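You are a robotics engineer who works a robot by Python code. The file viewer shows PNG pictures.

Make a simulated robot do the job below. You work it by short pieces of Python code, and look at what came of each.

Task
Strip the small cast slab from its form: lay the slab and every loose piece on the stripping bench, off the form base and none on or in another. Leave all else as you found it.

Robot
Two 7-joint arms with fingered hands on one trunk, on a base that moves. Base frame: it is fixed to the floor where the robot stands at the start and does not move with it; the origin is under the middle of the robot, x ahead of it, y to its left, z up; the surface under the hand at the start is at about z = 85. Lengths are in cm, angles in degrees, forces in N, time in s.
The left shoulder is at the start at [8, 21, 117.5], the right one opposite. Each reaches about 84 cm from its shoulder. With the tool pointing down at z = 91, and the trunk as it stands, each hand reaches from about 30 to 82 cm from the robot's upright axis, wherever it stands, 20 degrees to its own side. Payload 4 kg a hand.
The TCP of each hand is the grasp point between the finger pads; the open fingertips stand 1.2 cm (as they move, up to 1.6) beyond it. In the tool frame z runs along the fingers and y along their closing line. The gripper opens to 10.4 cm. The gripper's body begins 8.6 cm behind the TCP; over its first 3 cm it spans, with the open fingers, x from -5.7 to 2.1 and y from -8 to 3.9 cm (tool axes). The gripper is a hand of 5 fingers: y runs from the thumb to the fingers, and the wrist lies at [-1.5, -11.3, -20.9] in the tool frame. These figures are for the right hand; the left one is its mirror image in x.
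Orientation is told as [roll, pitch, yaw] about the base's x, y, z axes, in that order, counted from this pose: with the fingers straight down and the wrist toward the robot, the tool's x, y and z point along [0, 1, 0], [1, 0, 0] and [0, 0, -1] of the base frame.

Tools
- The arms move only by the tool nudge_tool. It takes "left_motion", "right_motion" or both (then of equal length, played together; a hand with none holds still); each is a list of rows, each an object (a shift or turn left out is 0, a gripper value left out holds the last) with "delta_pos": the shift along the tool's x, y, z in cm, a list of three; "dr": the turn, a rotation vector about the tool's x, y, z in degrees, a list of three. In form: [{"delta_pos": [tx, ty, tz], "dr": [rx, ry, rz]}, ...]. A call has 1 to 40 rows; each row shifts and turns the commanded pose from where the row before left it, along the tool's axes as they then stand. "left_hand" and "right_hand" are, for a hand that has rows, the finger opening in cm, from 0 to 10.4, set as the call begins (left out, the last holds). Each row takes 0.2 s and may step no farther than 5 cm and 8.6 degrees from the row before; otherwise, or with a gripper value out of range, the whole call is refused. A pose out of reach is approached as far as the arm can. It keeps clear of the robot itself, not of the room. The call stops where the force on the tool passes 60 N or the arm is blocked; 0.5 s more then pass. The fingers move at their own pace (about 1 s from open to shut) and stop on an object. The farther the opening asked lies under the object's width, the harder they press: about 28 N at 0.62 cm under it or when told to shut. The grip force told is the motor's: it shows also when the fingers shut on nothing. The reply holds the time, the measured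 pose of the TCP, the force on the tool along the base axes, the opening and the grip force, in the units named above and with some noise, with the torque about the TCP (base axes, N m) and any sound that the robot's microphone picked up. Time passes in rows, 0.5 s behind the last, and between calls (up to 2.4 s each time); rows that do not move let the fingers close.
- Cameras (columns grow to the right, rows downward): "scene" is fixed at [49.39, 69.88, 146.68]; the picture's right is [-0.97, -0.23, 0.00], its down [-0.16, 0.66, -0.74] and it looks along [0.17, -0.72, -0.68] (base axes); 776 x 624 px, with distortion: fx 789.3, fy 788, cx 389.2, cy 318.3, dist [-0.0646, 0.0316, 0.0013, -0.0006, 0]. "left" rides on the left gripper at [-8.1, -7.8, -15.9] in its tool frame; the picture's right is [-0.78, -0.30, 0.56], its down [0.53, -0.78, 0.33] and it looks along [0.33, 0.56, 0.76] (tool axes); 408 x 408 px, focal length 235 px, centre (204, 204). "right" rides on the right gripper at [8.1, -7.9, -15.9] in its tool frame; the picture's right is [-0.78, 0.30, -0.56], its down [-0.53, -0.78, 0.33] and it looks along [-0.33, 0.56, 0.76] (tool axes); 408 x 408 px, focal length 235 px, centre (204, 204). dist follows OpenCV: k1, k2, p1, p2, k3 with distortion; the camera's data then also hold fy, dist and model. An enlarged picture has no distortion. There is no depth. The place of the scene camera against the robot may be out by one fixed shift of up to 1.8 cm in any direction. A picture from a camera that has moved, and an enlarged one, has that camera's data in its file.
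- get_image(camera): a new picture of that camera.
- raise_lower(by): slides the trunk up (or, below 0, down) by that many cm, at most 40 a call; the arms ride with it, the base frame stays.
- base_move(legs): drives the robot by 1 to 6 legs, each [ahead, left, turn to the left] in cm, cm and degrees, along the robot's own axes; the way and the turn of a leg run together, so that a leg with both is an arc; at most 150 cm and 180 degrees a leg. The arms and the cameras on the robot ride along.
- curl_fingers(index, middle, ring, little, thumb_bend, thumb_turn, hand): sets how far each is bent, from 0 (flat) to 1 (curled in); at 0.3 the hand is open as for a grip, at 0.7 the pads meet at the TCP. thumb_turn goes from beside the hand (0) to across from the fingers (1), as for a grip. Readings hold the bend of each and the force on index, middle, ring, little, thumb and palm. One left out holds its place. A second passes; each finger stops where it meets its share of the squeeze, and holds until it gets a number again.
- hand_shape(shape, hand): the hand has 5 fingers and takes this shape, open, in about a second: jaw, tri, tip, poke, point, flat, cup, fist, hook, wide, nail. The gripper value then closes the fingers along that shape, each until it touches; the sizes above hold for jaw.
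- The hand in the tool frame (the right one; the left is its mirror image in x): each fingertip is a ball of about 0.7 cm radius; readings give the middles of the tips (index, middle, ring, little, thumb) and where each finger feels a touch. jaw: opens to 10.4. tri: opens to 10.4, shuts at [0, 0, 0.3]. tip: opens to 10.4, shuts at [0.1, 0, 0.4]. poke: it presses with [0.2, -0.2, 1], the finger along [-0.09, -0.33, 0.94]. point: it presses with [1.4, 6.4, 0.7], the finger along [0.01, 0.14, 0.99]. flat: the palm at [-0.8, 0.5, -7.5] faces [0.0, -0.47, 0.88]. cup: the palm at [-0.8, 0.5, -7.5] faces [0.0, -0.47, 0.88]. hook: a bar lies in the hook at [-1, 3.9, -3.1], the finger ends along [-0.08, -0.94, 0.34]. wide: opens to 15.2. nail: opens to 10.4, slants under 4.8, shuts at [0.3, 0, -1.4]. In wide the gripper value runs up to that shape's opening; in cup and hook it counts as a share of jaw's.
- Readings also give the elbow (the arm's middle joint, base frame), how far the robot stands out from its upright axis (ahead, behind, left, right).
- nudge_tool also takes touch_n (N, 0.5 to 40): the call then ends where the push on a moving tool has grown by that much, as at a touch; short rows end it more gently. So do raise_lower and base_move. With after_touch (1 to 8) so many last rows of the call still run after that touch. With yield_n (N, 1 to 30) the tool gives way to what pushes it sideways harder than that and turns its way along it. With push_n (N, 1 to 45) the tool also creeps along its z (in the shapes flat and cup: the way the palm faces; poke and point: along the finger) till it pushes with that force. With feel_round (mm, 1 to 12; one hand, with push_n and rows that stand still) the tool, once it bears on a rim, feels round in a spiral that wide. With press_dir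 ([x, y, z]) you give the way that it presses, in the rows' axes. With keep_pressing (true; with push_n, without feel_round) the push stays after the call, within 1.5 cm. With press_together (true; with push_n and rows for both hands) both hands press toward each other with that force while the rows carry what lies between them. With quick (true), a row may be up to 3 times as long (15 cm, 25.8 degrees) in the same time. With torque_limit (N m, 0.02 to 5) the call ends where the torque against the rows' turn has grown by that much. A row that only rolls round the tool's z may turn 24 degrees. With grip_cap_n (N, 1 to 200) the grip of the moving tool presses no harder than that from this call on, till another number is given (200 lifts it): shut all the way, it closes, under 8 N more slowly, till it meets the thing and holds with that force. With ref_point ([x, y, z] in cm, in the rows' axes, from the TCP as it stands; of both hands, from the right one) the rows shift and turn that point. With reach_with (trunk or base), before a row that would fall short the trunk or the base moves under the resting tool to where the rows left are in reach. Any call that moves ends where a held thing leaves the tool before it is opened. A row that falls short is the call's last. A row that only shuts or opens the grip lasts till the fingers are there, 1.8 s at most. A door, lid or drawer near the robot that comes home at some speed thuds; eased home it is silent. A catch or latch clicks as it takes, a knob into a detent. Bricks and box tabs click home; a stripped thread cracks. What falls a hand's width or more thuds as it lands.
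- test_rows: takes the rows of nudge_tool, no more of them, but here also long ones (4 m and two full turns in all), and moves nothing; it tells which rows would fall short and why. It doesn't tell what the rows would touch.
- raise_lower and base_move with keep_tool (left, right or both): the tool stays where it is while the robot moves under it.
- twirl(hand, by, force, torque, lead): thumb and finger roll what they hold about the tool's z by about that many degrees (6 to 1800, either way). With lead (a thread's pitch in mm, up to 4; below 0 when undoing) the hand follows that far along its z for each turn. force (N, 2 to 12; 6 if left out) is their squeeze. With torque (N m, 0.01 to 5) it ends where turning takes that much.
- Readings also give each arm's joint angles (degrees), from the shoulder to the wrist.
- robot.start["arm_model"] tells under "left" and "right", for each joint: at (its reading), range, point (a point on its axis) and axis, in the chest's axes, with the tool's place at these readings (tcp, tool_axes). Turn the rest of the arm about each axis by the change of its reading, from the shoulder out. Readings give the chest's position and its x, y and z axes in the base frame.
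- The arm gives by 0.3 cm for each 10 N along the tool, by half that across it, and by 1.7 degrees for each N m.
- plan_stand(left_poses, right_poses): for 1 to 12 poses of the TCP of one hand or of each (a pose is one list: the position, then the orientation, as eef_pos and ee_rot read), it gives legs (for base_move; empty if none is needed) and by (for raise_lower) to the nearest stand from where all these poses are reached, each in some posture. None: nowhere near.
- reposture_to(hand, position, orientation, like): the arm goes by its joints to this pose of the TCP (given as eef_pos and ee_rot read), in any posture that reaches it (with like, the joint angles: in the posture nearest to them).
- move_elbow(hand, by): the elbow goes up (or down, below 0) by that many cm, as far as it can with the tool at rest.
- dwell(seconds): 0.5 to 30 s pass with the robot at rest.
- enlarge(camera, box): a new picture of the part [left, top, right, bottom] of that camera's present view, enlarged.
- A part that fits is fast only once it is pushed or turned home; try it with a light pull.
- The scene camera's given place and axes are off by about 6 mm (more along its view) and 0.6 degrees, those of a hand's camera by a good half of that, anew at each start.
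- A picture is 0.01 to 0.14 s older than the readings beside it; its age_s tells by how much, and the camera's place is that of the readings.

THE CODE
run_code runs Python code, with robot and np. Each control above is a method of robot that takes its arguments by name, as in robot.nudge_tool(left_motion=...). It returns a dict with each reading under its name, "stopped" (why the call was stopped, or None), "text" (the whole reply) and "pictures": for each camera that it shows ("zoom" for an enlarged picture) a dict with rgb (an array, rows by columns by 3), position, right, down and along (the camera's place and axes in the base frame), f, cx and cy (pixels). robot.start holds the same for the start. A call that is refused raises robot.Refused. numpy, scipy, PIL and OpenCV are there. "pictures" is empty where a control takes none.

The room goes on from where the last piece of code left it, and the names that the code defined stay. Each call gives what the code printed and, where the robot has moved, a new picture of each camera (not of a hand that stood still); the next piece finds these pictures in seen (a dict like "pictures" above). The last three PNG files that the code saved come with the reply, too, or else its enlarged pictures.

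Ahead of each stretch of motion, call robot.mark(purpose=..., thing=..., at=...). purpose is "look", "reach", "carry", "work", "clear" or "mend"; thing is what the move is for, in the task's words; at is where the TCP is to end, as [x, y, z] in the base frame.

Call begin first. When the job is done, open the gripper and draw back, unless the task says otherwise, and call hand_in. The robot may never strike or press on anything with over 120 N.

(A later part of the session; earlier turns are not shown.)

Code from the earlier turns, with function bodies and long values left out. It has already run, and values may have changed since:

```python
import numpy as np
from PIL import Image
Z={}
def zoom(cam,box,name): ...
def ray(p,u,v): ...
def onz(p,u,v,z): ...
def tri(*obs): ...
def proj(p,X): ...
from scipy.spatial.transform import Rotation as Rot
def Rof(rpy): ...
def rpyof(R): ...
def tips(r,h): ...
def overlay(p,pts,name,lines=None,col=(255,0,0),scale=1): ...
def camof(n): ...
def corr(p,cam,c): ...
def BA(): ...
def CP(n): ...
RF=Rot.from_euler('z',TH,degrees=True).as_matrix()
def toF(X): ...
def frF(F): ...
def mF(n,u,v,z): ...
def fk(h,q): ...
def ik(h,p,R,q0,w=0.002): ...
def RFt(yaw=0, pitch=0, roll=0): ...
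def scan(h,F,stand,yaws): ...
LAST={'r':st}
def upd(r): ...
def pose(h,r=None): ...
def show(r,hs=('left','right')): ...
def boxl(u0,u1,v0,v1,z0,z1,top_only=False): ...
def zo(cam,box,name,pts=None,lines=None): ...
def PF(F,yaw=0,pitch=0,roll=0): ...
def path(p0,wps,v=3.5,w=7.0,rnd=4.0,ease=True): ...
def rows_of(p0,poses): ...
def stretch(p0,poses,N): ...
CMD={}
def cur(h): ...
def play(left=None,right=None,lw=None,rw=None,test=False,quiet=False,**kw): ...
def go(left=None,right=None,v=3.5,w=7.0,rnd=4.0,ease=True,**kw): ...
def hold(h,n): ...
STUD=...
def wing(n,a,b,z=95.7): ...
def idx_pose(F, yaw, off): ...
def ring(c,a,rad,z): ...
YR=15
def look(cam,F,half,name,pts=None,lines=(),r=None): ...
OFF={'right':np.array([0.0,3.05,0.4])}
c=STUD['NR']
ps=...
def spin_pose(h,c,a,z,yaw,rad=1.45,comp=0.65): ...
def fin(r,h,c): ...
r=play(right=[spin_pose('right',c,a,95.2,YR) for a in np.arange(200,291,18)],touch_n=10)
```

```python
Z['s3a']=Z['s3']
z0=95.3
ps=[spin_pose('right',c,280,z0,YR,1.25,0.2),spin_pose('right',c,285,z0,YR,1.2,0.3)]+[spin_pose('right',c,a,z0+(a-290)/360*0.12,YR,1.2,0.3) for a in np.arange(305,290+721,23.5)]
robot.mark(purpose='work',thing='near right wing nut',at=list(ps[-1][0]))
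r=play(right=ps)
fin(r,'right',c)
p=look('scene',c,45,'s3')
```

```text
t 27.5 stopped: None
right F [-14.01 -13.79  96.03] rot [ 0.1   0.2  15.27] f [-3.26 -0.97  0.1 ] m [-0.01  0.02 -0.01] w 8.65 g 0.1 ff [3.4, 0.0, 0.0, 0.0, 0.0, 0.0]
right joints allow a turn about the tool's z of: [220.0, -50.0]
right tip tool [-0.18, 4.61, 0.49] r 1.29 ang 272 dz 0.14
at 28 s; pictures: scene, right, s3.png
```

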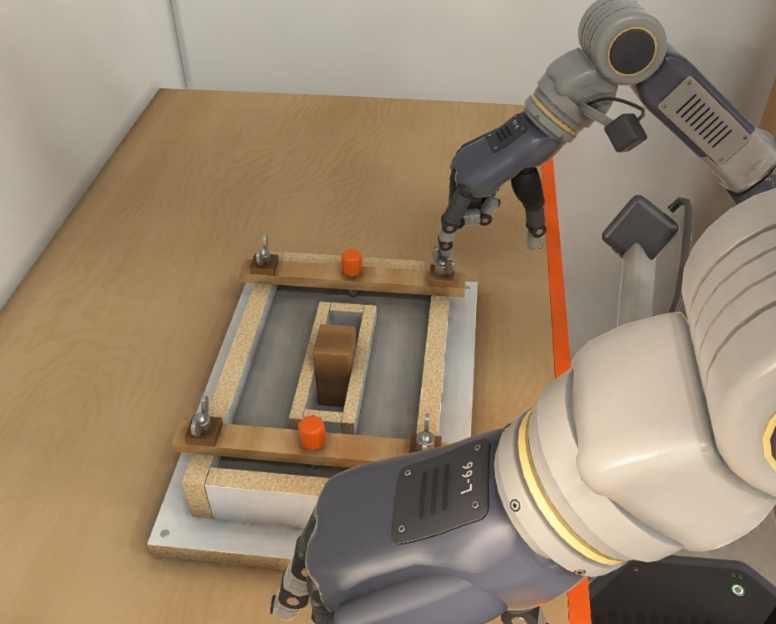

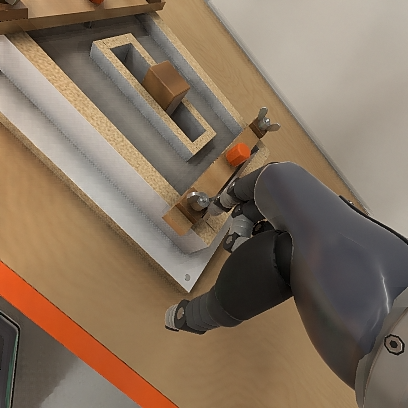

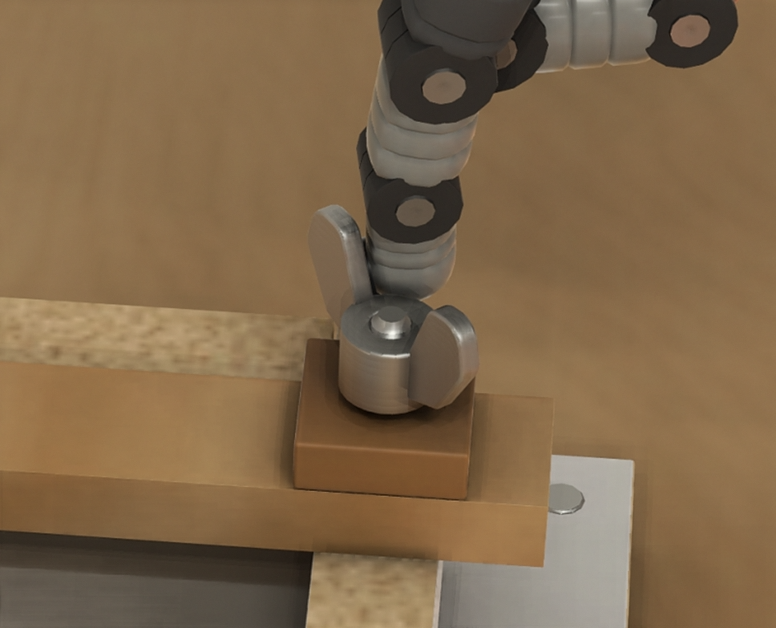

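```python
A={'right':290.0+720};N0={'right':2.6}   # finger angle and nut turns so far
def spin(spec,turns,per=13,rad=1.3,comp=0.3,zb=95.05,**kw):
    # spec: hand -> (stud, yaw)
    n=int(round(turns*per));P={}
    for h,(cs,yaw) in spec.items():
        P[h]=[spin_pose(h,cs,A[h]+360*turns*(i+1)/n,zb+0.1*(N0[h]+turns*(i+1)/n),yaw,rad,comp) for i in range(n)]
    r=play(**P,**kw)
    for h,(cs,yaw) in spec.items():
        A[h]+=360*turns;N0[h]+=turns;fin(r,h,cs)
    return r
robot.mark(purpose='work',thing='near right wing nut',at=list(spin_pose('right',c,290,95.9,YR)[0]))
r=spin({'right':(c,YR)},3)
p=look('scene',c,45,'s3')
if np.linalg.norm(r['right_wrist_force'])<8 and r['right_finger forces'][0]>0.5:
    r=spin({'right':(c,YR)},3)
    p=look('scene',c,45,'s4')
print(N0)
```

```text
t 35.8 stopped: None
right F [-13.64 -13.97  96.21] rot [ 0.    0.2  14.97] f [-0.21 -0.78  0.5 ] m [-0.01 -0.01  0.02] w 8.78 g 0.0 ff [0.0, 0.0, 0.0, 0.1, 0.1, 0.0]
right joints allow a turn about the tool's z of: [220.0, -50.0]
right tip tool [-0.02, 4.96, 0.51] r 1.43 ang 300 dz 0.29
{'right': 5.6}
at 36 s; pictures: scene, right, s3.png
```

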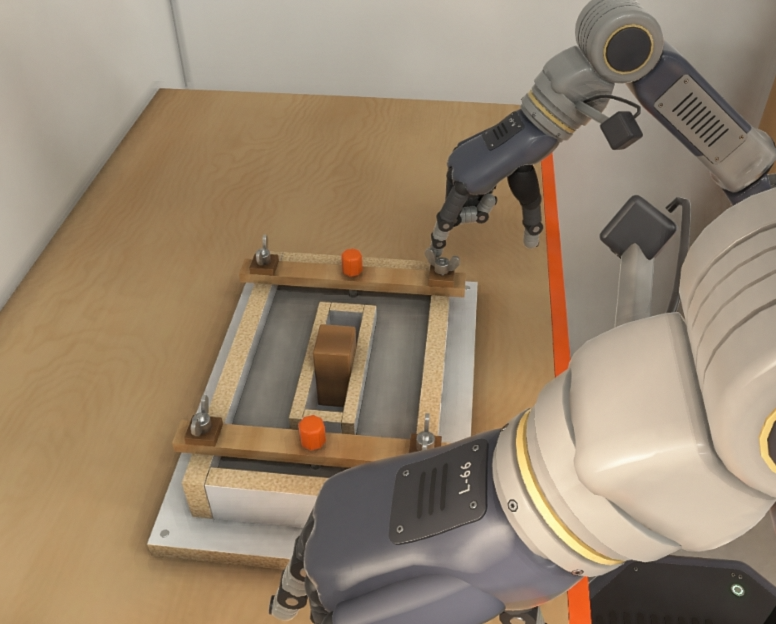

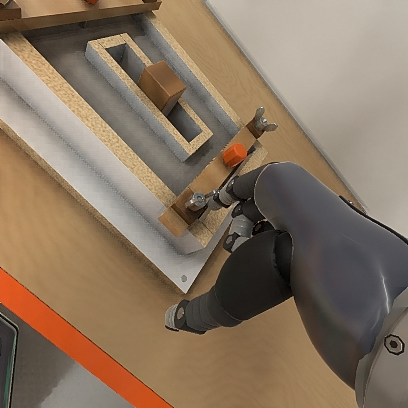

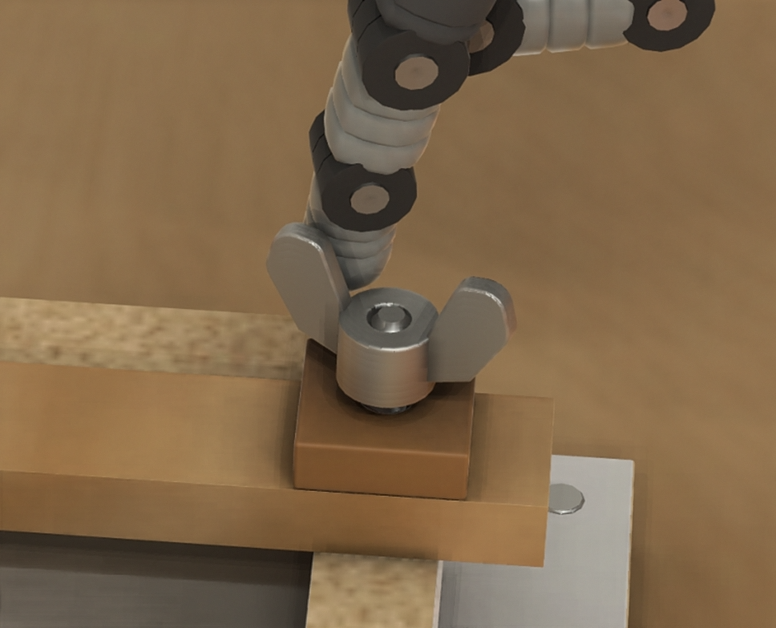

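```python
p=look('scene',c-[0,0,0.3],22,'s5')
p=look('right',c-[0,0,0.3],28,'r5')
print(LAST['r']['text'])
```

```text
t: 35.8
left_eef_pos: [51.4, 51.72, 110.14]
left_ee_rot: [-0.1, 0.1, 8.0]
left_wrist_force: [-0.2, 0.4, -0.5]
left_moment: [0.03, 0.01, -0.01]
left_width: 10.38
left_finger_force: 0.0
left_shape: tip
left_bend: [0.3, 0.93, 0.95, 0.96, 0.3, 0.97]
left_finger forces: [0.0, 0.1, 0.0, 0.1, 0.1, 0.1]
left_fingertips: [[-0.09, 5.82, 0.17], [0.94, -0.32, -4.66], [2.56, -0.72, -5.47], [3.6, -0.88, -6.15], [-0.01, -6.03, 0.19]]
left_joint angles: [54.2, 46.0, -26.9, 114.2, 39.7, -113.5, 1.5]
left_elbow: [26.3, 51.61, 104.76]
right_eef_pos: [54.48, 2.81, 96.21]
right_ee_rot: [0.0, 0.2, 22.7]
right_wrist_force: [-0.1, -0.8, 0.5]
right_moment: [-0.01, -0.01, 0.02]
right_width: 8.78
right_finger_force: 0.0
right_shape: tip
right_bend: [0.36, 0.93, 0.95, 0.96, 0.37, 0.98]
right_finger forces: [0.0, 0.0, 0.0, 0.1, 0.1, 0.0]
right_fingertips: [[-0.02, 4.96, 0.51], [-0.91, -0.45, -4.68], [-2.5, -0.7, -5.58], [-3.64, -0.78, -6.2], [0.03, -5.19, 0.27]]
right_joint angles: [-21.3, 3.9, 15.6, 126.3, 4.7, -93.4, -7.6]
right_elbow: [23.06, -8.01, 96.38]
right joints allow a turn about the tool's z of: [220.0, -50.0]
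trunk travel left (down, up): [-64.0, 20.0]
robot x, y, heading: [12.7, 11.67, 7.8]
stands out: [50.9, 27.0, 45.1, 29.3]
chest position: [12.83, 11.34, 126.53]
chest axes: [[0.9904, 0.1379, -0.0019], [-0.1379, 0.9905, -0.0007], [0.0018, 0.001, 1.0]]
at 36 s; pictures: s5.png, r5.png
```

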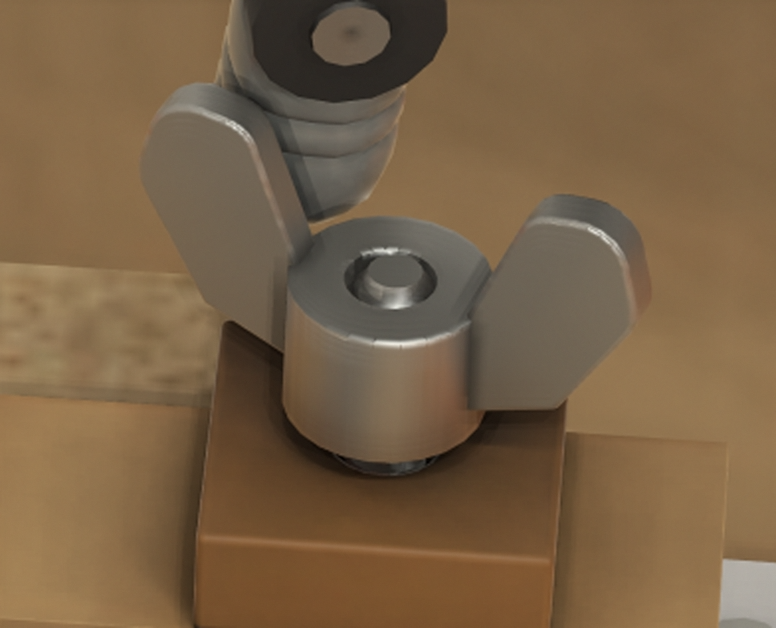

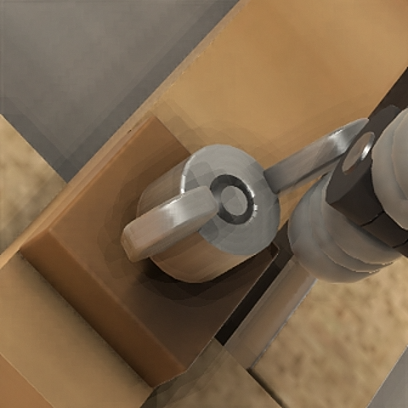

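```python
p0,R_=cur('right');F0=toF(p0)
robot.mark(purpose='reach',thing='near right wing nut',at=list(frF([c[0],c[1],95.25])))
r=go(right=[PF(F0+[-0.2,-0.2,2.3],YR),PF([c[0],c[1],98.5],55),PF([c[0],c[1],95.25],60)],v=1.5,w=7,rnd=1.2)
r=play(right=hold('right',1),rw=0,grip_cap_n=10)
print(r['right_fingertips'],toF(tips(r,'right'))[[0,4]]-c)
p=look('scene',c,40,'s5')
p=look('right',c,45,'r5')
```

```text
t 38.5 stopped: None
right F [ -9.5  -11.6   95.52] rot [-0.2  -0.1  59.77] f [-0.27  0.24 -0.1 ] m [ 0.    0.03 -0.02] w 8.69 g 0.1 ff [0.1, 0.1, 0.1, 0.0, 0.1, 0.0]
right joints allow a turn about the tool's z of: [250.0, -170.0]
t 42.0 stopped: None
right F [ -9.62 -11.53  95.52] rot [-0.2  -0.1  59.77] f [-0.18  0.13 -0.1 ] m [-0.   -0.02  0.01] w 0.98 g 10.1 ff [7.3, 0.2, 0.0, 0.0, 6.6, 0.1]
right joints allow a turn about the tool's z of: [250.0, -170.0]
[[0.15, 1.17, 0.41], [-0.93, -0.41, -4.93], [-2.52, -0.65, -5.72], [-3.62, -0.77, -6.43], [0.04, -1.2, 0.35]] [[ 0.4   1.02 -0.28]
 [-0.7  -1.08 -0.22]]
at 42 s; pictures: scene, right, s5.png, r5.png
```

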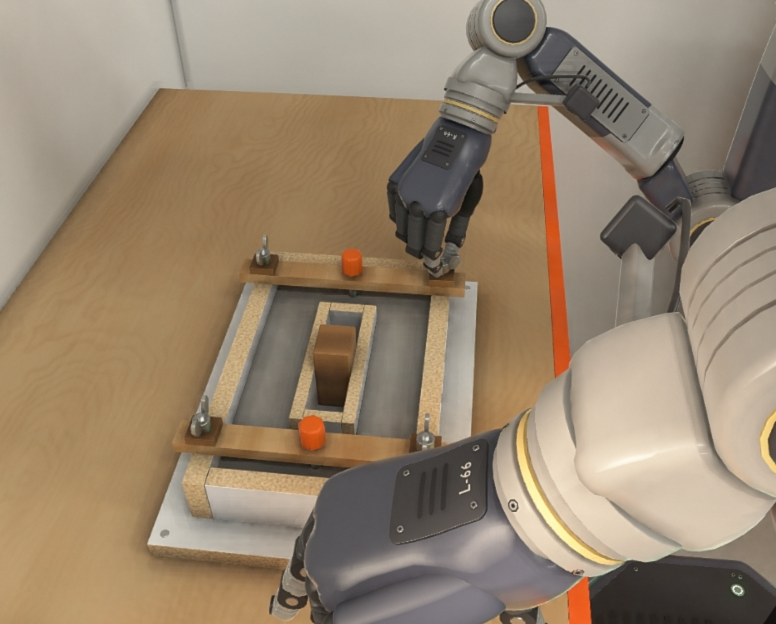

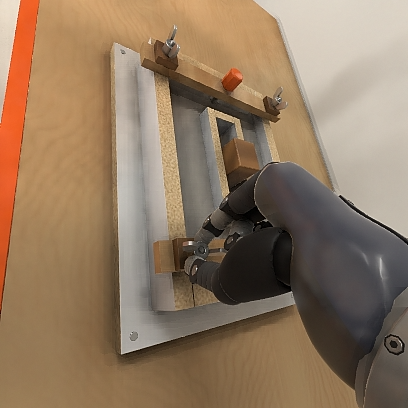

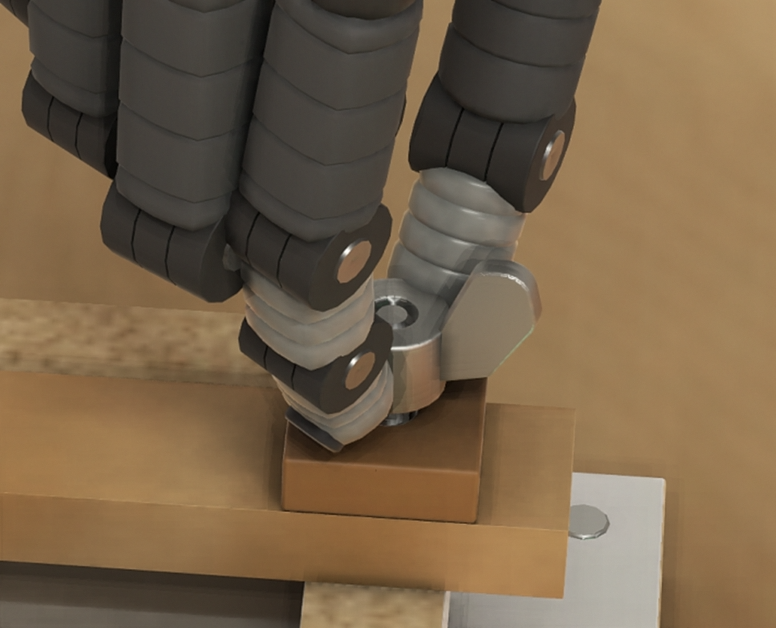

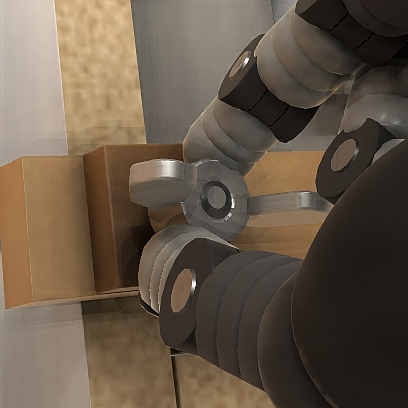

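```python
CMD.clear()
def rel(h,dF,dyaw=0):
    p,R=cur(h);return (p+RF@np.array(dF,float),Rot.from_euler('z',dyaw,degrees=True).as_matrix()@R)
robot.mark(purpose='work',thing='near right wing nut',at=list(rel('right',[0,0,1.6])[0]))
r=play(right=[rel('right',[0,0,z]) for z in [0.15,0.3,0.5,0.8,1.2,1.6]],touch_n=4)
p=look('scene',c+[0,0,1],40,'s5')
```

```text
t 44.4 stopped: None
right F [ -9.56 -11.53  97.11] rot [-0.2  -0.1  59.77] f [-0.1   0.01  0.4 ] m [-0.01 -0.01 -0.02] w 0.89 g 9.9 ff [9.4, 0.1, 0.0, 0.0, 9.5, 0.0]
right joints allow a turn about the tool's z of: [250.0, -170.0]
at 44 s; pictures: scene, right, s5.png
```

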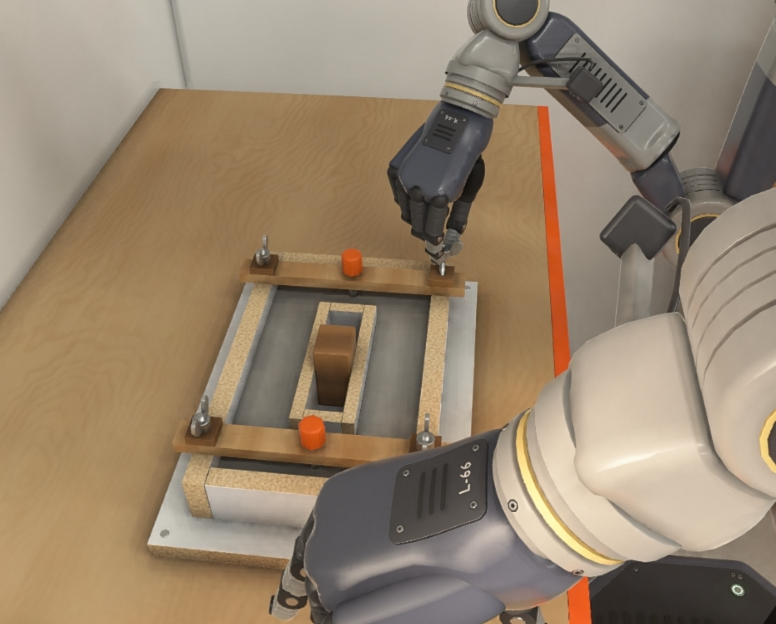

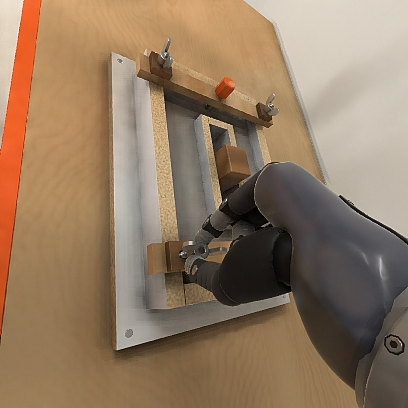

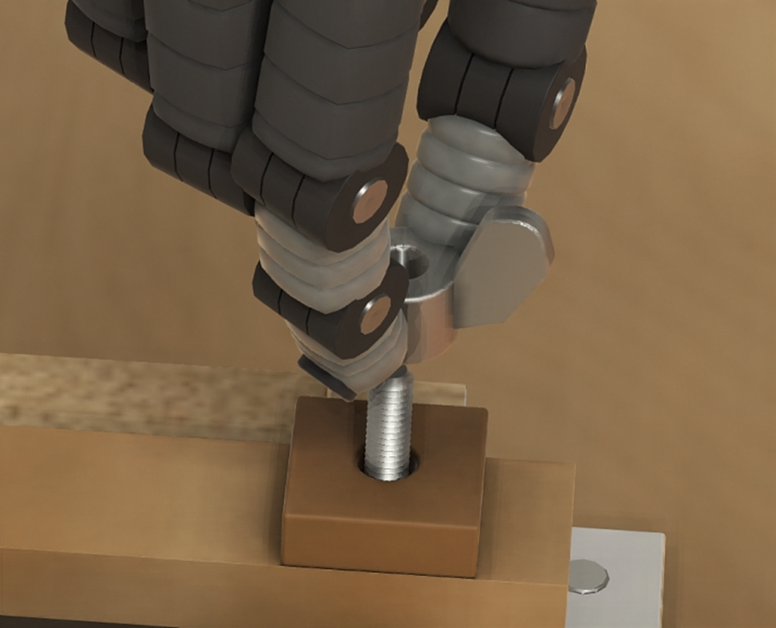

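```python
def hz(n,u,v,F):  # height at which the pixel's ray passes the vertical line through F
    o,d=ray(CP(n),u,v);X=frF(F);t=np.dot(X[:2]-o[:2],d[:2])/np.dot(d[:2],d[:2]);return (o+t*d)[2]
ims=[]
for n in ['s2','s3a','s3']:
    p=CP(n);q=proj(p,frF(c))[0];sc=p['f']/CP('s3')['f']
    im=Image.fromarray(Z[n]['rgb']).transform((400,500),Image.AFFINE,(sc/3,0,q[0]-200*sc/3,0,sc/3,q[1]-110*sc/3),Image.BICUBIC);ims.append(np.array(im))
Image.fromarray(np.hstack(ims)).save('cmp.png')
robot.mark(purpose='carry',thing='near right wing nut',at=list(frF([-18,-25,86.4])))
r=go(right=[rel('right',[0,0,2.0]),PF([-18,-25,97],30),PF([-18,-25,87.6],20)],v=3.5,rnd=5)
r=go(right=[PF([-18,-25,85.9],20)],v=0.3,ease=False,touch_n=2)
print(toF(tips(r,'right'))[[0,4]])
p=look('scene',[-18,-25,86],40,'s5')
```

```text
t 47.2 stopped: None
right F [-17.82 -24.74  87.53] rot [ 0.4   0.1  20.07] f [-0.13  0.52 -0.2 ] m [0.01 0.01 0.02] w 0.89 g 10.3 ff [9.3, 0.0, 0.0, 0.1, 9.2, 0.0]
right joints allow a turn about the tool's z of: [110.0, -50.0]
t 49.1 stopped: stopped in row 6 (right hand): the force on the tool changed by as much as was asked; the commanded pose now lies on the row's line, as far along as the tool got
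right F [-17.94 -24.94  86.24] rot [ 0.4   0.2  20.07] f [0.37 1.26 1.4 ] m [0.   0.01 0.02] w 0.98 g 10.2 ff [9.6, 0.1, 0.0, 0.1, 11.2, 0.1]
right joints allow a turn about the tool's z of: [110.0, -50.0] | stopped in row 6 (right hand): the force on the tool changed by as much as was asked; the commanded pose now lies on the row's line, as far along as the tool got
[[-17.04 -24.35  85.82]
 [-19.28 -25.44  85.91]]
at 49 s; pictures: scene, right, cmp.png, s5.png
```

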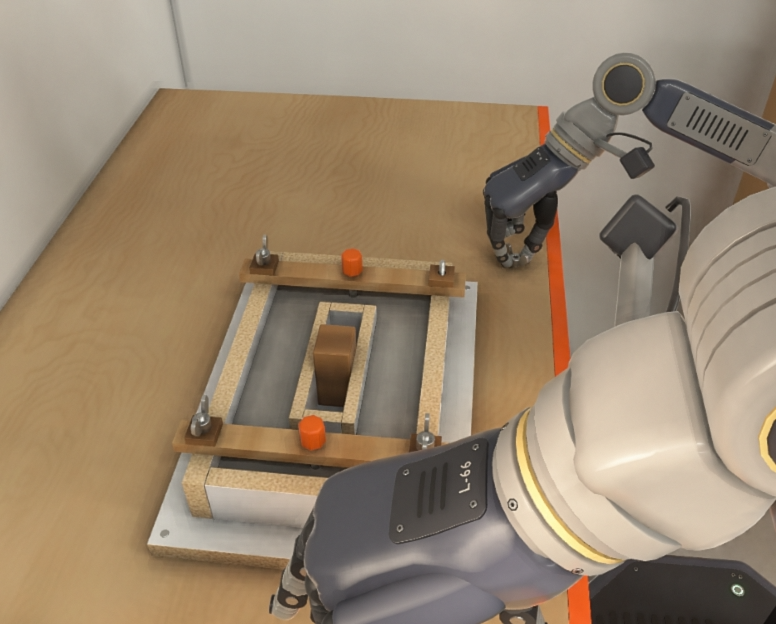

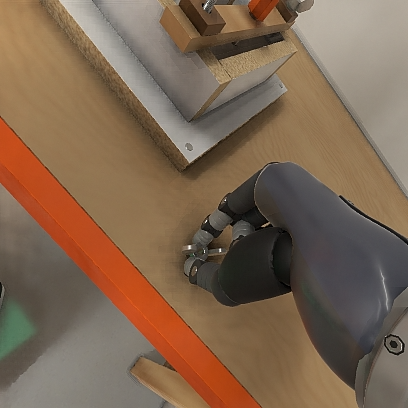

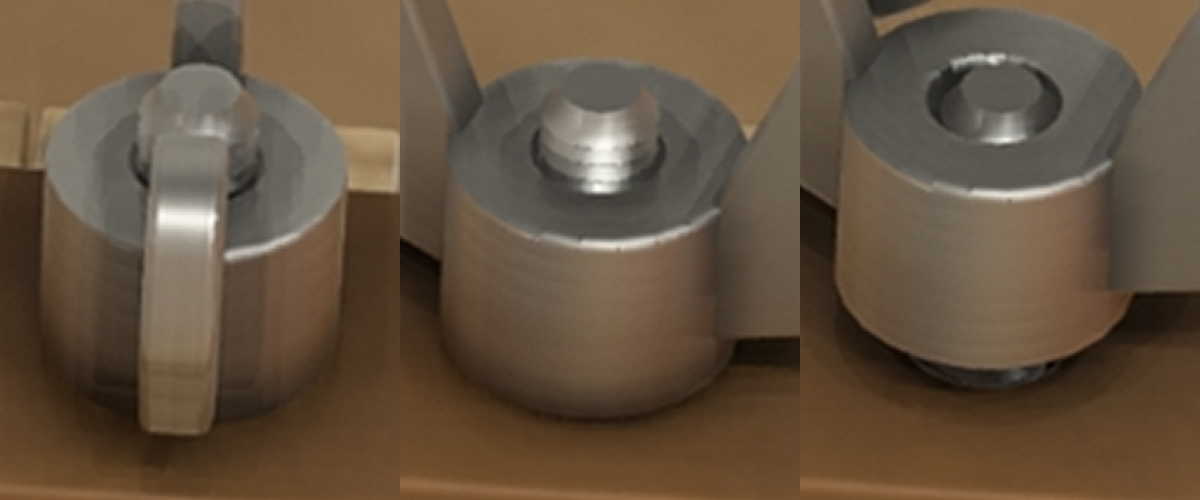

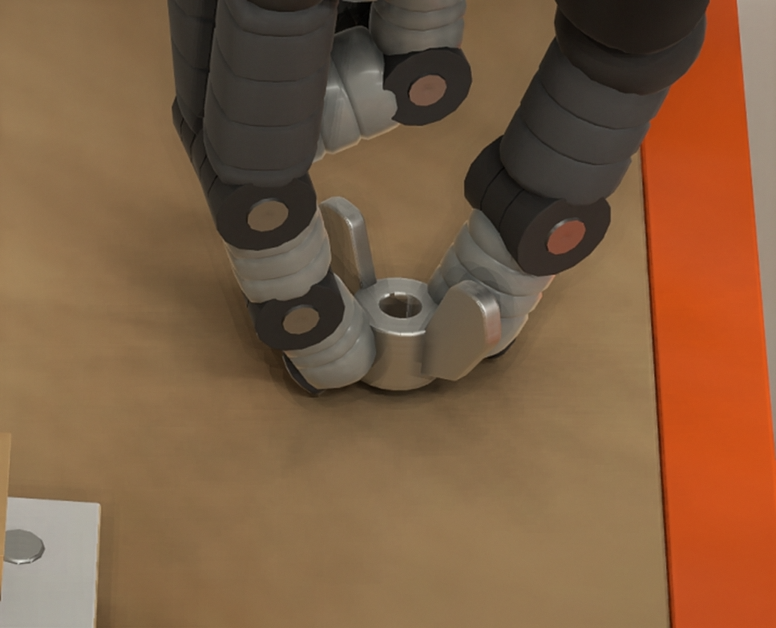

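```python
CMD.clear()
robot.mark(purpose='clear',thing='near right wing nut',at=list(rel('right',[0,0,3])[0]))
r=play(right=hold('right',1)+[rel('right',[0,0,0.1]),rel('right',[0,0,0.3])],rw=3.4,quiet=True)
CMD.clear()
cR,cL=STUD['FR'],STUD['NL']
robot.mark(purpose='reach',thing='far right and near left wing nuts',at=list(frF([cR[0],cR[1],95.1])))
r=go(right=[PF([-17.5,-24.8,100],15),PF([cR[0],cR[1]-0.5,102],-12),PF([cR[0],cR[1],98],-12)],
     left=[PF([cL[0],cL[1]+1,103],-15),PF([cL[0],cL[1],98],-15)],lw=3.4,rnd=6)
for h,cc in (('right',cR),('left',cL)):
    pts=[frF(cc)]+list(tips(r,h)[[0,4]])
    p=look(h,cc+[0,0,1],45,h[0]+'6',pts);print(proj(p,pts))
pts=[frF(cR)]+list(tips(r,'right')[[0,4]])
p=look('scene',cR+[0,0,1.5],50,'s6',pts);print(proj(p,pts))
```

```text
t 55.1 stopped: None
left F [-9.61 11.53 98.17] rot [  0.     0.   -15.23] f [ 0.15  1.09 -0.1 ] m [ 0.02 -0.    0.03] w 3.54 g 0.0 ff [0.1, 0.0, 0.0, 0.0, 0.1, 0.0]
right F [  9.41 -11.35  97.89] rot [ -0.3    0.2  -11.53] f [ 0.09 -0.11  0.4 ] m [0. 0. 0.] w 3.41 g 0.2 ff [0.0, 0.0, 0.0, 0.0, 0.1, 0.1]
left joints allow a turn about the tool's z of: [210.0, -40.0] | right joints allow a turn about the tool's z of: [80.0, -110.0]
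[[178.39 217.34]
 [271.53  85.09]
 [189.38 326.58]]
[[231.12 215.54]
 [138.5   87.8 ]
 [212.4  327.52]]
[[404.44 387.42]
 [259.7  263.99]
 [522.78 311.41]]
at 55 s; pictures: scene, right, left, r6.png, l6.png, s6.png
```

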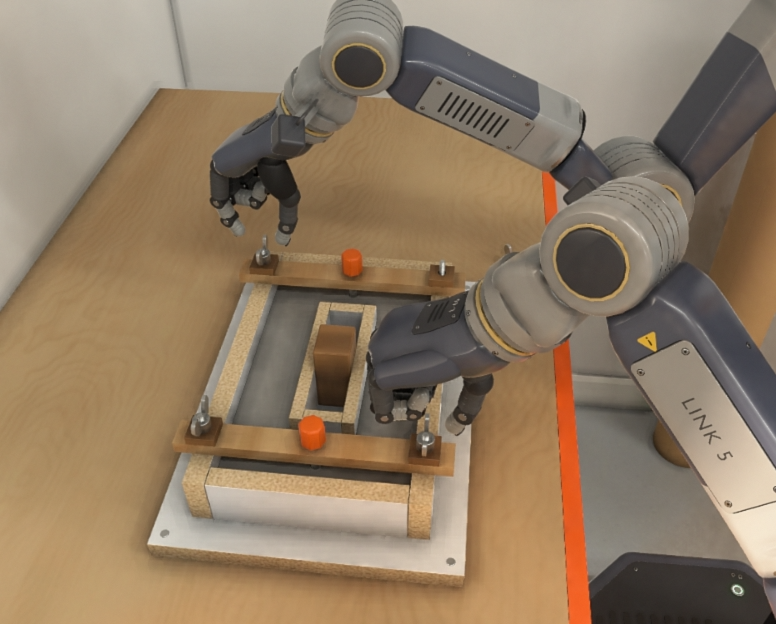

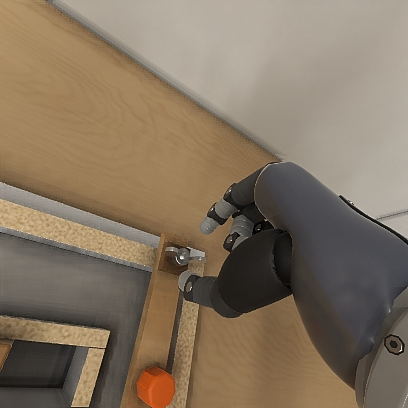

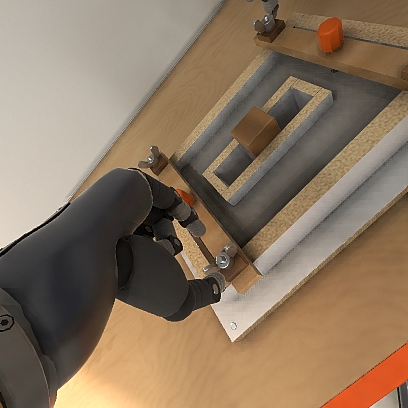

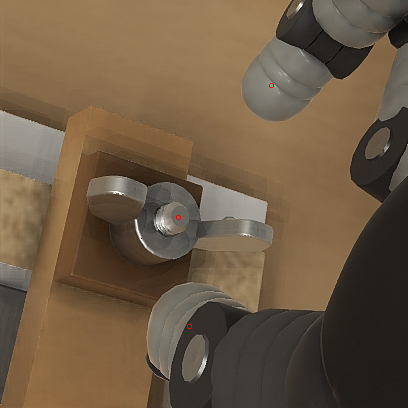

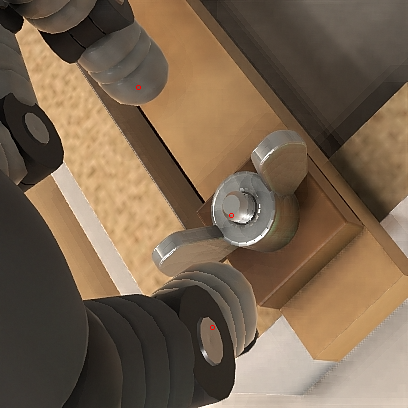

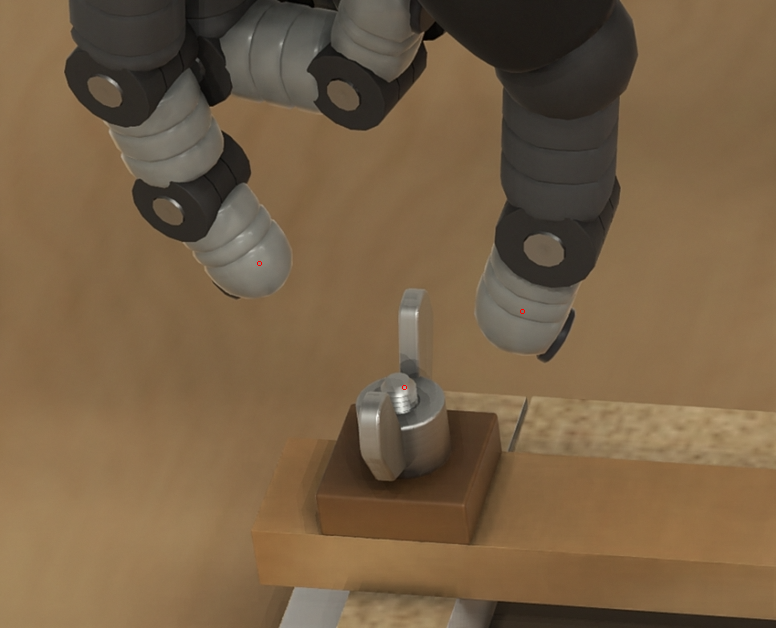

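```python
CMD.clear()
cR=STUD['FR']=np.array([9.48,-11.5,95.37])
r=go(right=[PF([cR[0],cR[1],95.12],-12)],left=[PF([cL[0],cL[1],95.12],-15)],v=1.2,touch_n=5)
if not r['stopped']:
    r=play(right=hold('right',1),left=hold('left',1),rw=0,lw=0,grip_cap_n=22)
    robot.mark(purpose='work',thing='far right and near left wing nuts',at=list(frF([cR[0],cR[1],95.12])))
    r=go(right=[PF([cR[0],cR[1],95.14],58)],left=[PF([cL[0],cL[1],95.14],55)],w=7,torque_limit=1.0)
    p=look('right',cR,45,'r6');p=look('left',cL,45,'l6')
```

```text
t 56.9 stopped: None
left F [-9.35 11.59 95.01] rot [  0.     0.2  -14.73] f [-0.62 -0.12 -0.4 ] m [ 0.03  0.04 -0.01] w 3.54 g 0.0 ff [0.0, 0.0, 0.0, 0.1, 0.0, 0.0]
right F [  9.51 -11.53  95.12] rot [  0.1   -0.2  -12.53] f [-0.33  0.55 -0.7 ] m [-0.04  0.05  0.01] w 3.41 g 0.0 ff [0.0, 0.0, 0.0, 0.0, 0.0, 0.0]
left joints allow a turn about the tool's z of: [210.0, -50.0] | right joints allow a turn about the tool's z of: [80.0, -110.0]
t 59.0 stopped: None
left F [-9.38 11.56 95.03] rot [  0.1   -0.1  -14.63] f [0.9  0.69 1.4 ] m [-0.05 -0.11  0.02] w 1.01 g 21.7 ff [19.6, 0.1, 0.0, 0.0, 21.6, 0.0]
right F [  9.46 -11.54  95.13] rot [  0.2   -0.1  -12.53] f [-0.95 -0.28  0.1 ] m [-0.01  0.03 -0.01] w 0.69 g 22.1 ff [19.7, 0.0, 0.1, 0.0, 21.2, 0.0]
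left joints allow a turn about the tool's z of: [210.0, -50.0] | right joints allow a turn about the tool's z of: [80.0, -110.0]
t 61.8 stopped: None
left F [-9.19 10.77 95.07] rot [-0.5   0.1  54.67] f [  6.67 -11.8    1.4 ] m [-0.02 -0.09 -0.09] w 0.4 g 21.8 ff [21.0, 0.1, 0.0, 0.0, 17.7, 0.0]
right F [  9.92 -11.89  95.28] rot [-0.5  -0.5  57.27] f [10.78 -0.15  0.3 ] m [ 0.03 -0.08 -0.15] w 0.57 g 22.3 ff [22.3, 0.0, 0.0, 0.0, 15.2, 0.1]
left joints allow a turn about the tool's z of: [280.0, 0.0] | right joints allow a turn about the tool's z of: [150.0, -40.0]
at 62 s; pictures: scene, right, left, r6.png, l6.png
```

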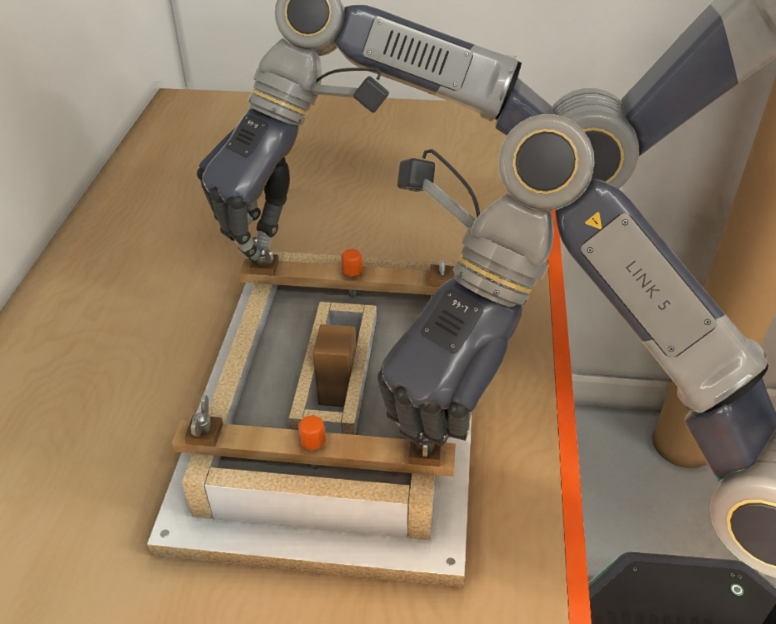

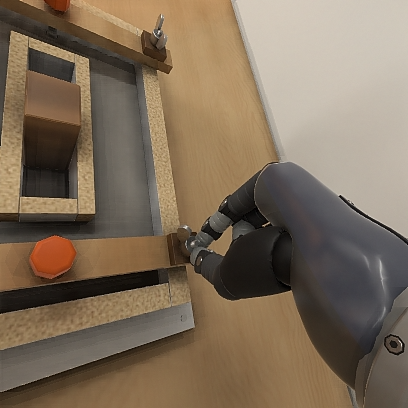

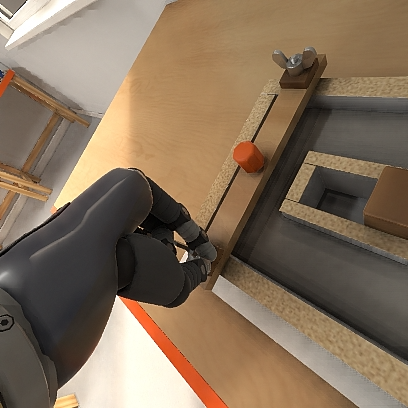

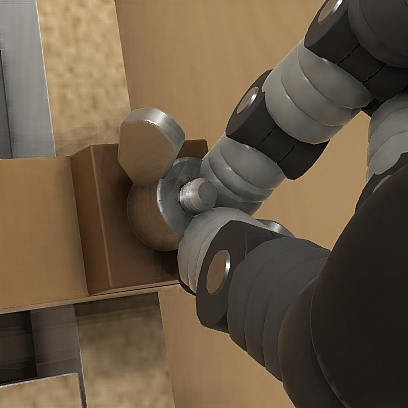

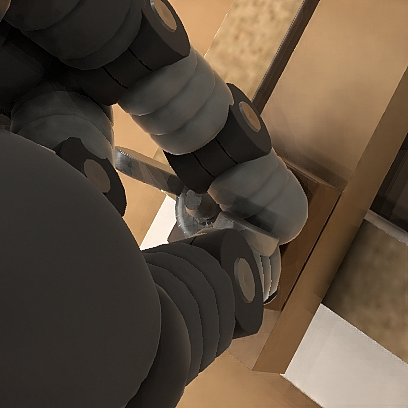

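```python
r=play(right=hold('right',2),left=hold('left',2),rw=8.6,lw=8.6)
print(r['right_fingertips'][0],r['left_fingertips'][0])
p=look('right',cR,45,'r6');p=look('left',cL,45,'l6');p=look('scene',cR,40,'s6')
```

```text
t 65.8 stopped: None
left F [-9.3  10.6  95.12] rot [ 0.   -0.1  54.77] f [ 0.81 -0.01 -0.2 ] m [-0.   -0.02 -0.01] w 8.58 g 0.0 ff [0.0, 0.1, 0.1, 0.0, 0.0, 0.0]
right F [  9.93 -11.84  95.31] rot [-0.3  -0.5  57.37] f [ 0.41 -0.66 -0.3 ] m [-0.01  0.   -0.04] w 8.59 g 0.0 ff [0.0, 0.0, 0.1, 0.1, 0.0, 0.1]
left joints allow a turn about the tool's z of: [280.0, 0.0] | right joints allow a turn about the tool's z of: [150.0, -40.0]
[-0.03, 5.02, 0.41] [0.01, 4.95, 0.39]
at 66 s; pictures: scene, right, left, r6.png, l6.png, s6.png
```

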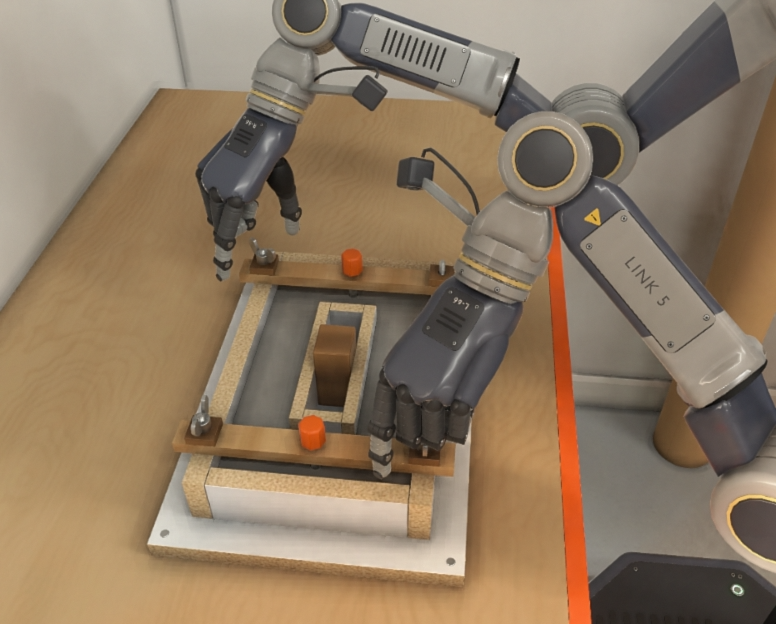

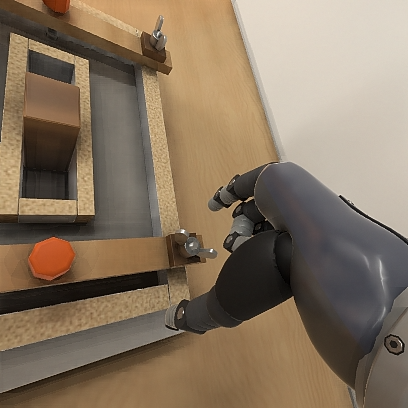

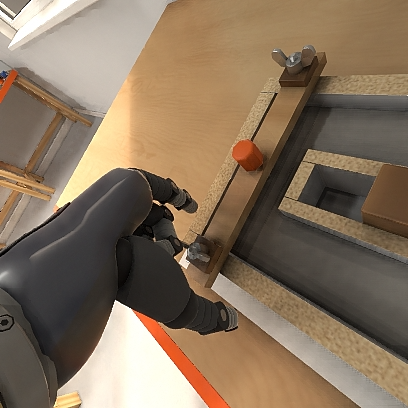

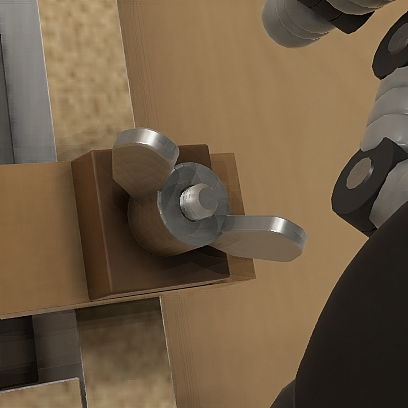

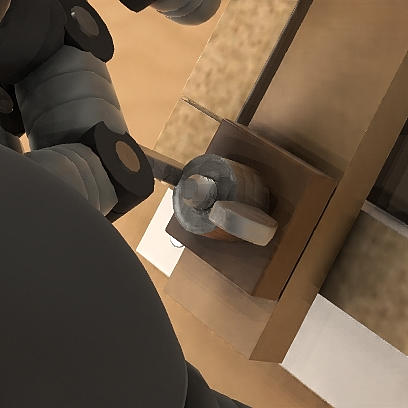

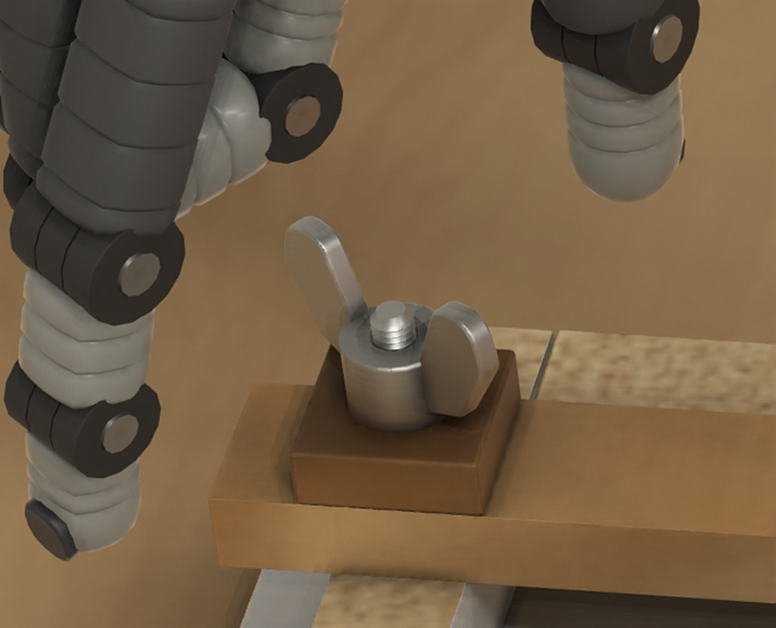

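```python
CMD.clear()
def wang(n,u,v,cs,z=96.1):
    d=mF(n,u,v,z)-cs;return np.degrees(np.arctan2(d[1],d[0]))%360,np.hypot(*d[:2])
print('R',wang('r6',150,137,cR),wang('r6',283,228,cR),mF('r6',204,198,95.37)-cR)
print('L',wang('l6',245,215,cL),mF('l6',198,190,95.37)-cL)
OFF['left']=np.array([0.0,4.97,0.4]);OFF['right']=np.array([0.0,5.03,0.4])
for h,cs in (('right',cR),('left',cL)): fin(LAST['r'],h,cs)
```

```text
R (np.float64(140.22160966596624), np.float64(1.731406959153012)) (np.float64(330.2520236224942), np.float64(1.2155801860248918)) [0.02 0.15 0.  ]
L (np.float64(284.7902097685326), np.float64(1.3948953617070534)) [ 0.11  0.37 -0.05]
right tip tool [-0.03, 5.02, 0.41] r 5.02 ang 51 dz -0.43
left tip tool [0.01, 4.95, 0.39] r 4.34 ang 45 dz -0.68
at 66 s; pictures: none, as the robot has not moved
```

```python
cL=STUD['NL']=np.array([-9.45,11.65,95.4])
YA={'right':55,'left':50};CS={'right':cR,'left':cL};A={'right':85.0,'left':50.0};N0={'right':0.05,'left':0.0}
robot.mark(purpose='work',thing='far right and near left wing nuts',at=list(spin_pose('right',cR,290,95.6,55)[0]))
P={}
for h in CS:
    P[h]=path(cur(h),[spin_pose(h,CS[h],A[h]-10,95.15,YA[h],1.6,0)],v=0.5,ease=False)
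n=max(len(x) for x in P.values())
for h in CS:
    P[h]=stretch(cur(h),P[h],n)+[spin_pose(h,CS[h],A[h]+a,95.15,YA[h],1.35,0.3) for a in np.arange(10,191,20)]
    A[h]+=190;N0[h]+=0.5
r=play(**P,touch_n=18)
for h in CS: fin(r,h,CS[h])
p=look('right',cR,45,'r6');p=look('left',cL,45,'l6');p=look('scene',cR,40,'s6')
```

```text
t 69.9 stopped: None
left F [-13.64   7.99  95.51] rot [ 0.5   0.   50.87] f [-5.98  3.54 -0.2 ] m [-0.02  0.04  0.37] w 8.74 g 0.1 ff [6.9, 0.1, 0.0, 0.0, 0.0, 0.0]
right F [  6.15 -16.59  95.4 ] rot [ 0.    0.4  55.57] f [-4.19  0.37 -0.1 ] m [0.   0.02 0.19] w 8.68 g 0.0 ff [4.0, 0.1, 0.0, 0.0, 0.0, 0.0]
left joints allow a turn about the tool's z of: [290.0, -140.0] | right joints allow a turn about the tool's z of: [170.0, -60.0]
right tip tool [0.01, 4.73, 0.54] r 1.36 ang 241 dz -0.54
left tip tool [0.32, 4.8, 0.4] r 1.44 ang 169 dz -0.29
at 70 s; pictures: scene, right, left, r6.png, l6.png, s6.png
```

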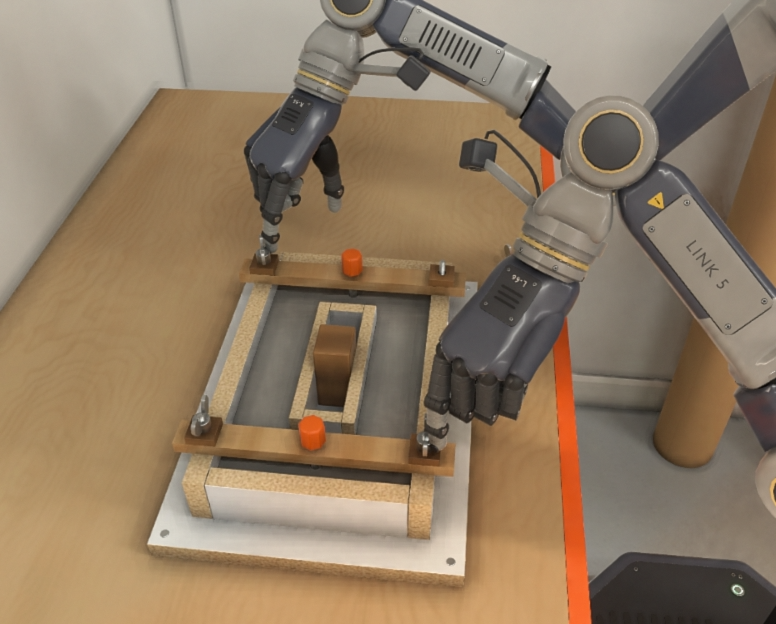

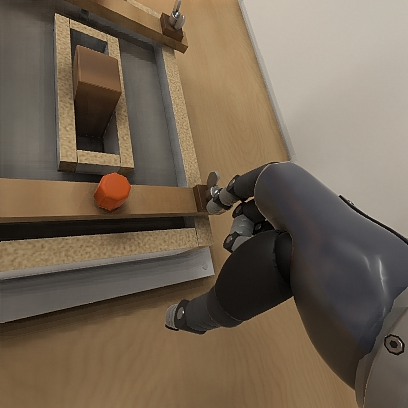

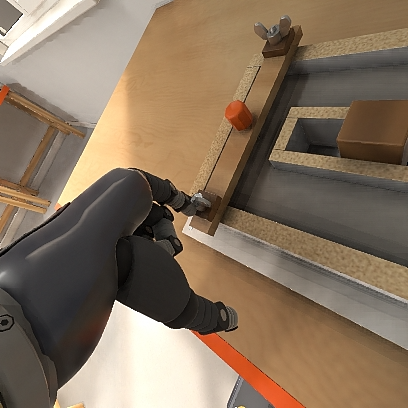

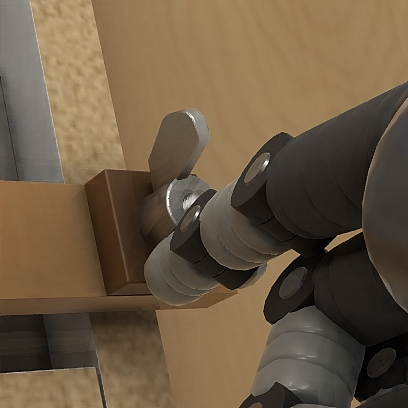

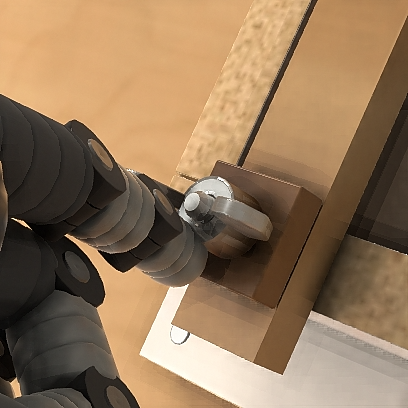

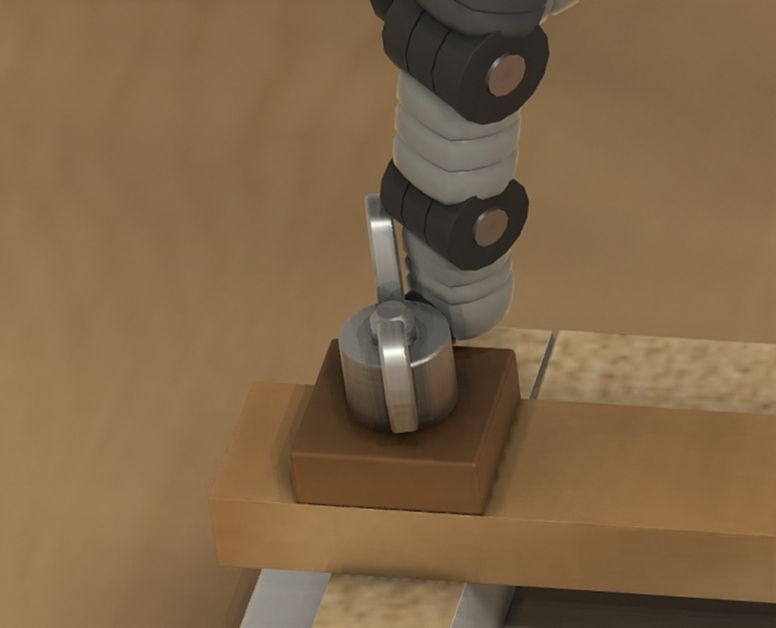

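```python
r=LAST['r']
for h in CS:
    print(h,r[h+'_joint angles'],toF(pose(h)[0])-toF(CMD[h][0]))
def resync(h):
    p,R=pose(h);f=np.array(LAST['r'][h+'_wrist_force'],float);m=np.array(LAST['r'][h+'_moment'],float)
    fz=R[:,2]*(f@R[:,2])
    if np.linalg.norm(f)<2: CMD[h]=(p,R)
    else: CMD[h]=(p-0.03*fz-0.015*(f-fz),Rot.from_rotvec(-np.radians(1.7)*m).as_matrix()@R)
for h in CS: resync(h)
A={'right':262.0,'left':175.0};N0={'right':0.55,'left':0.0}
P={}
for h in CS:
    P[h]=[spin_pose(h,CS[h],A[h]+a,95.2,YA[h],1.4,0.3) for a in np.arange(0,221,20)]
    P[h]=[((cur(h)[0]+P[h][0][0])/2,P[h][0][1])]+P[h]
    A[h]+=220;N0[h]+=0.5
r=play(**P,touch_n=18)
for h in CS: fin(r,h,CS[h]);print(toF(pose(h)[0])-toF(P[h][-1][0]))
p=look('right',cR,45,'r6');p=look('left',cL,45,'l6');p=look('scene',cL,50,'s6')
```

```text
right [0.1, 45.7, 12.8, 65.6, 24.0, -93.8, -60.6] [-0.74  0.13 -0.15]
Traceback (most recent call last):
  File "code33", line 3, in <module>
    print(h,r[h+'_joint angles'],toF(pose(h)[0])-toF(CMD[h][0]))
                                                     ~~~^^^
KeyError: 'left'
at 70 s; pictures: none, as the robot has not moved
```

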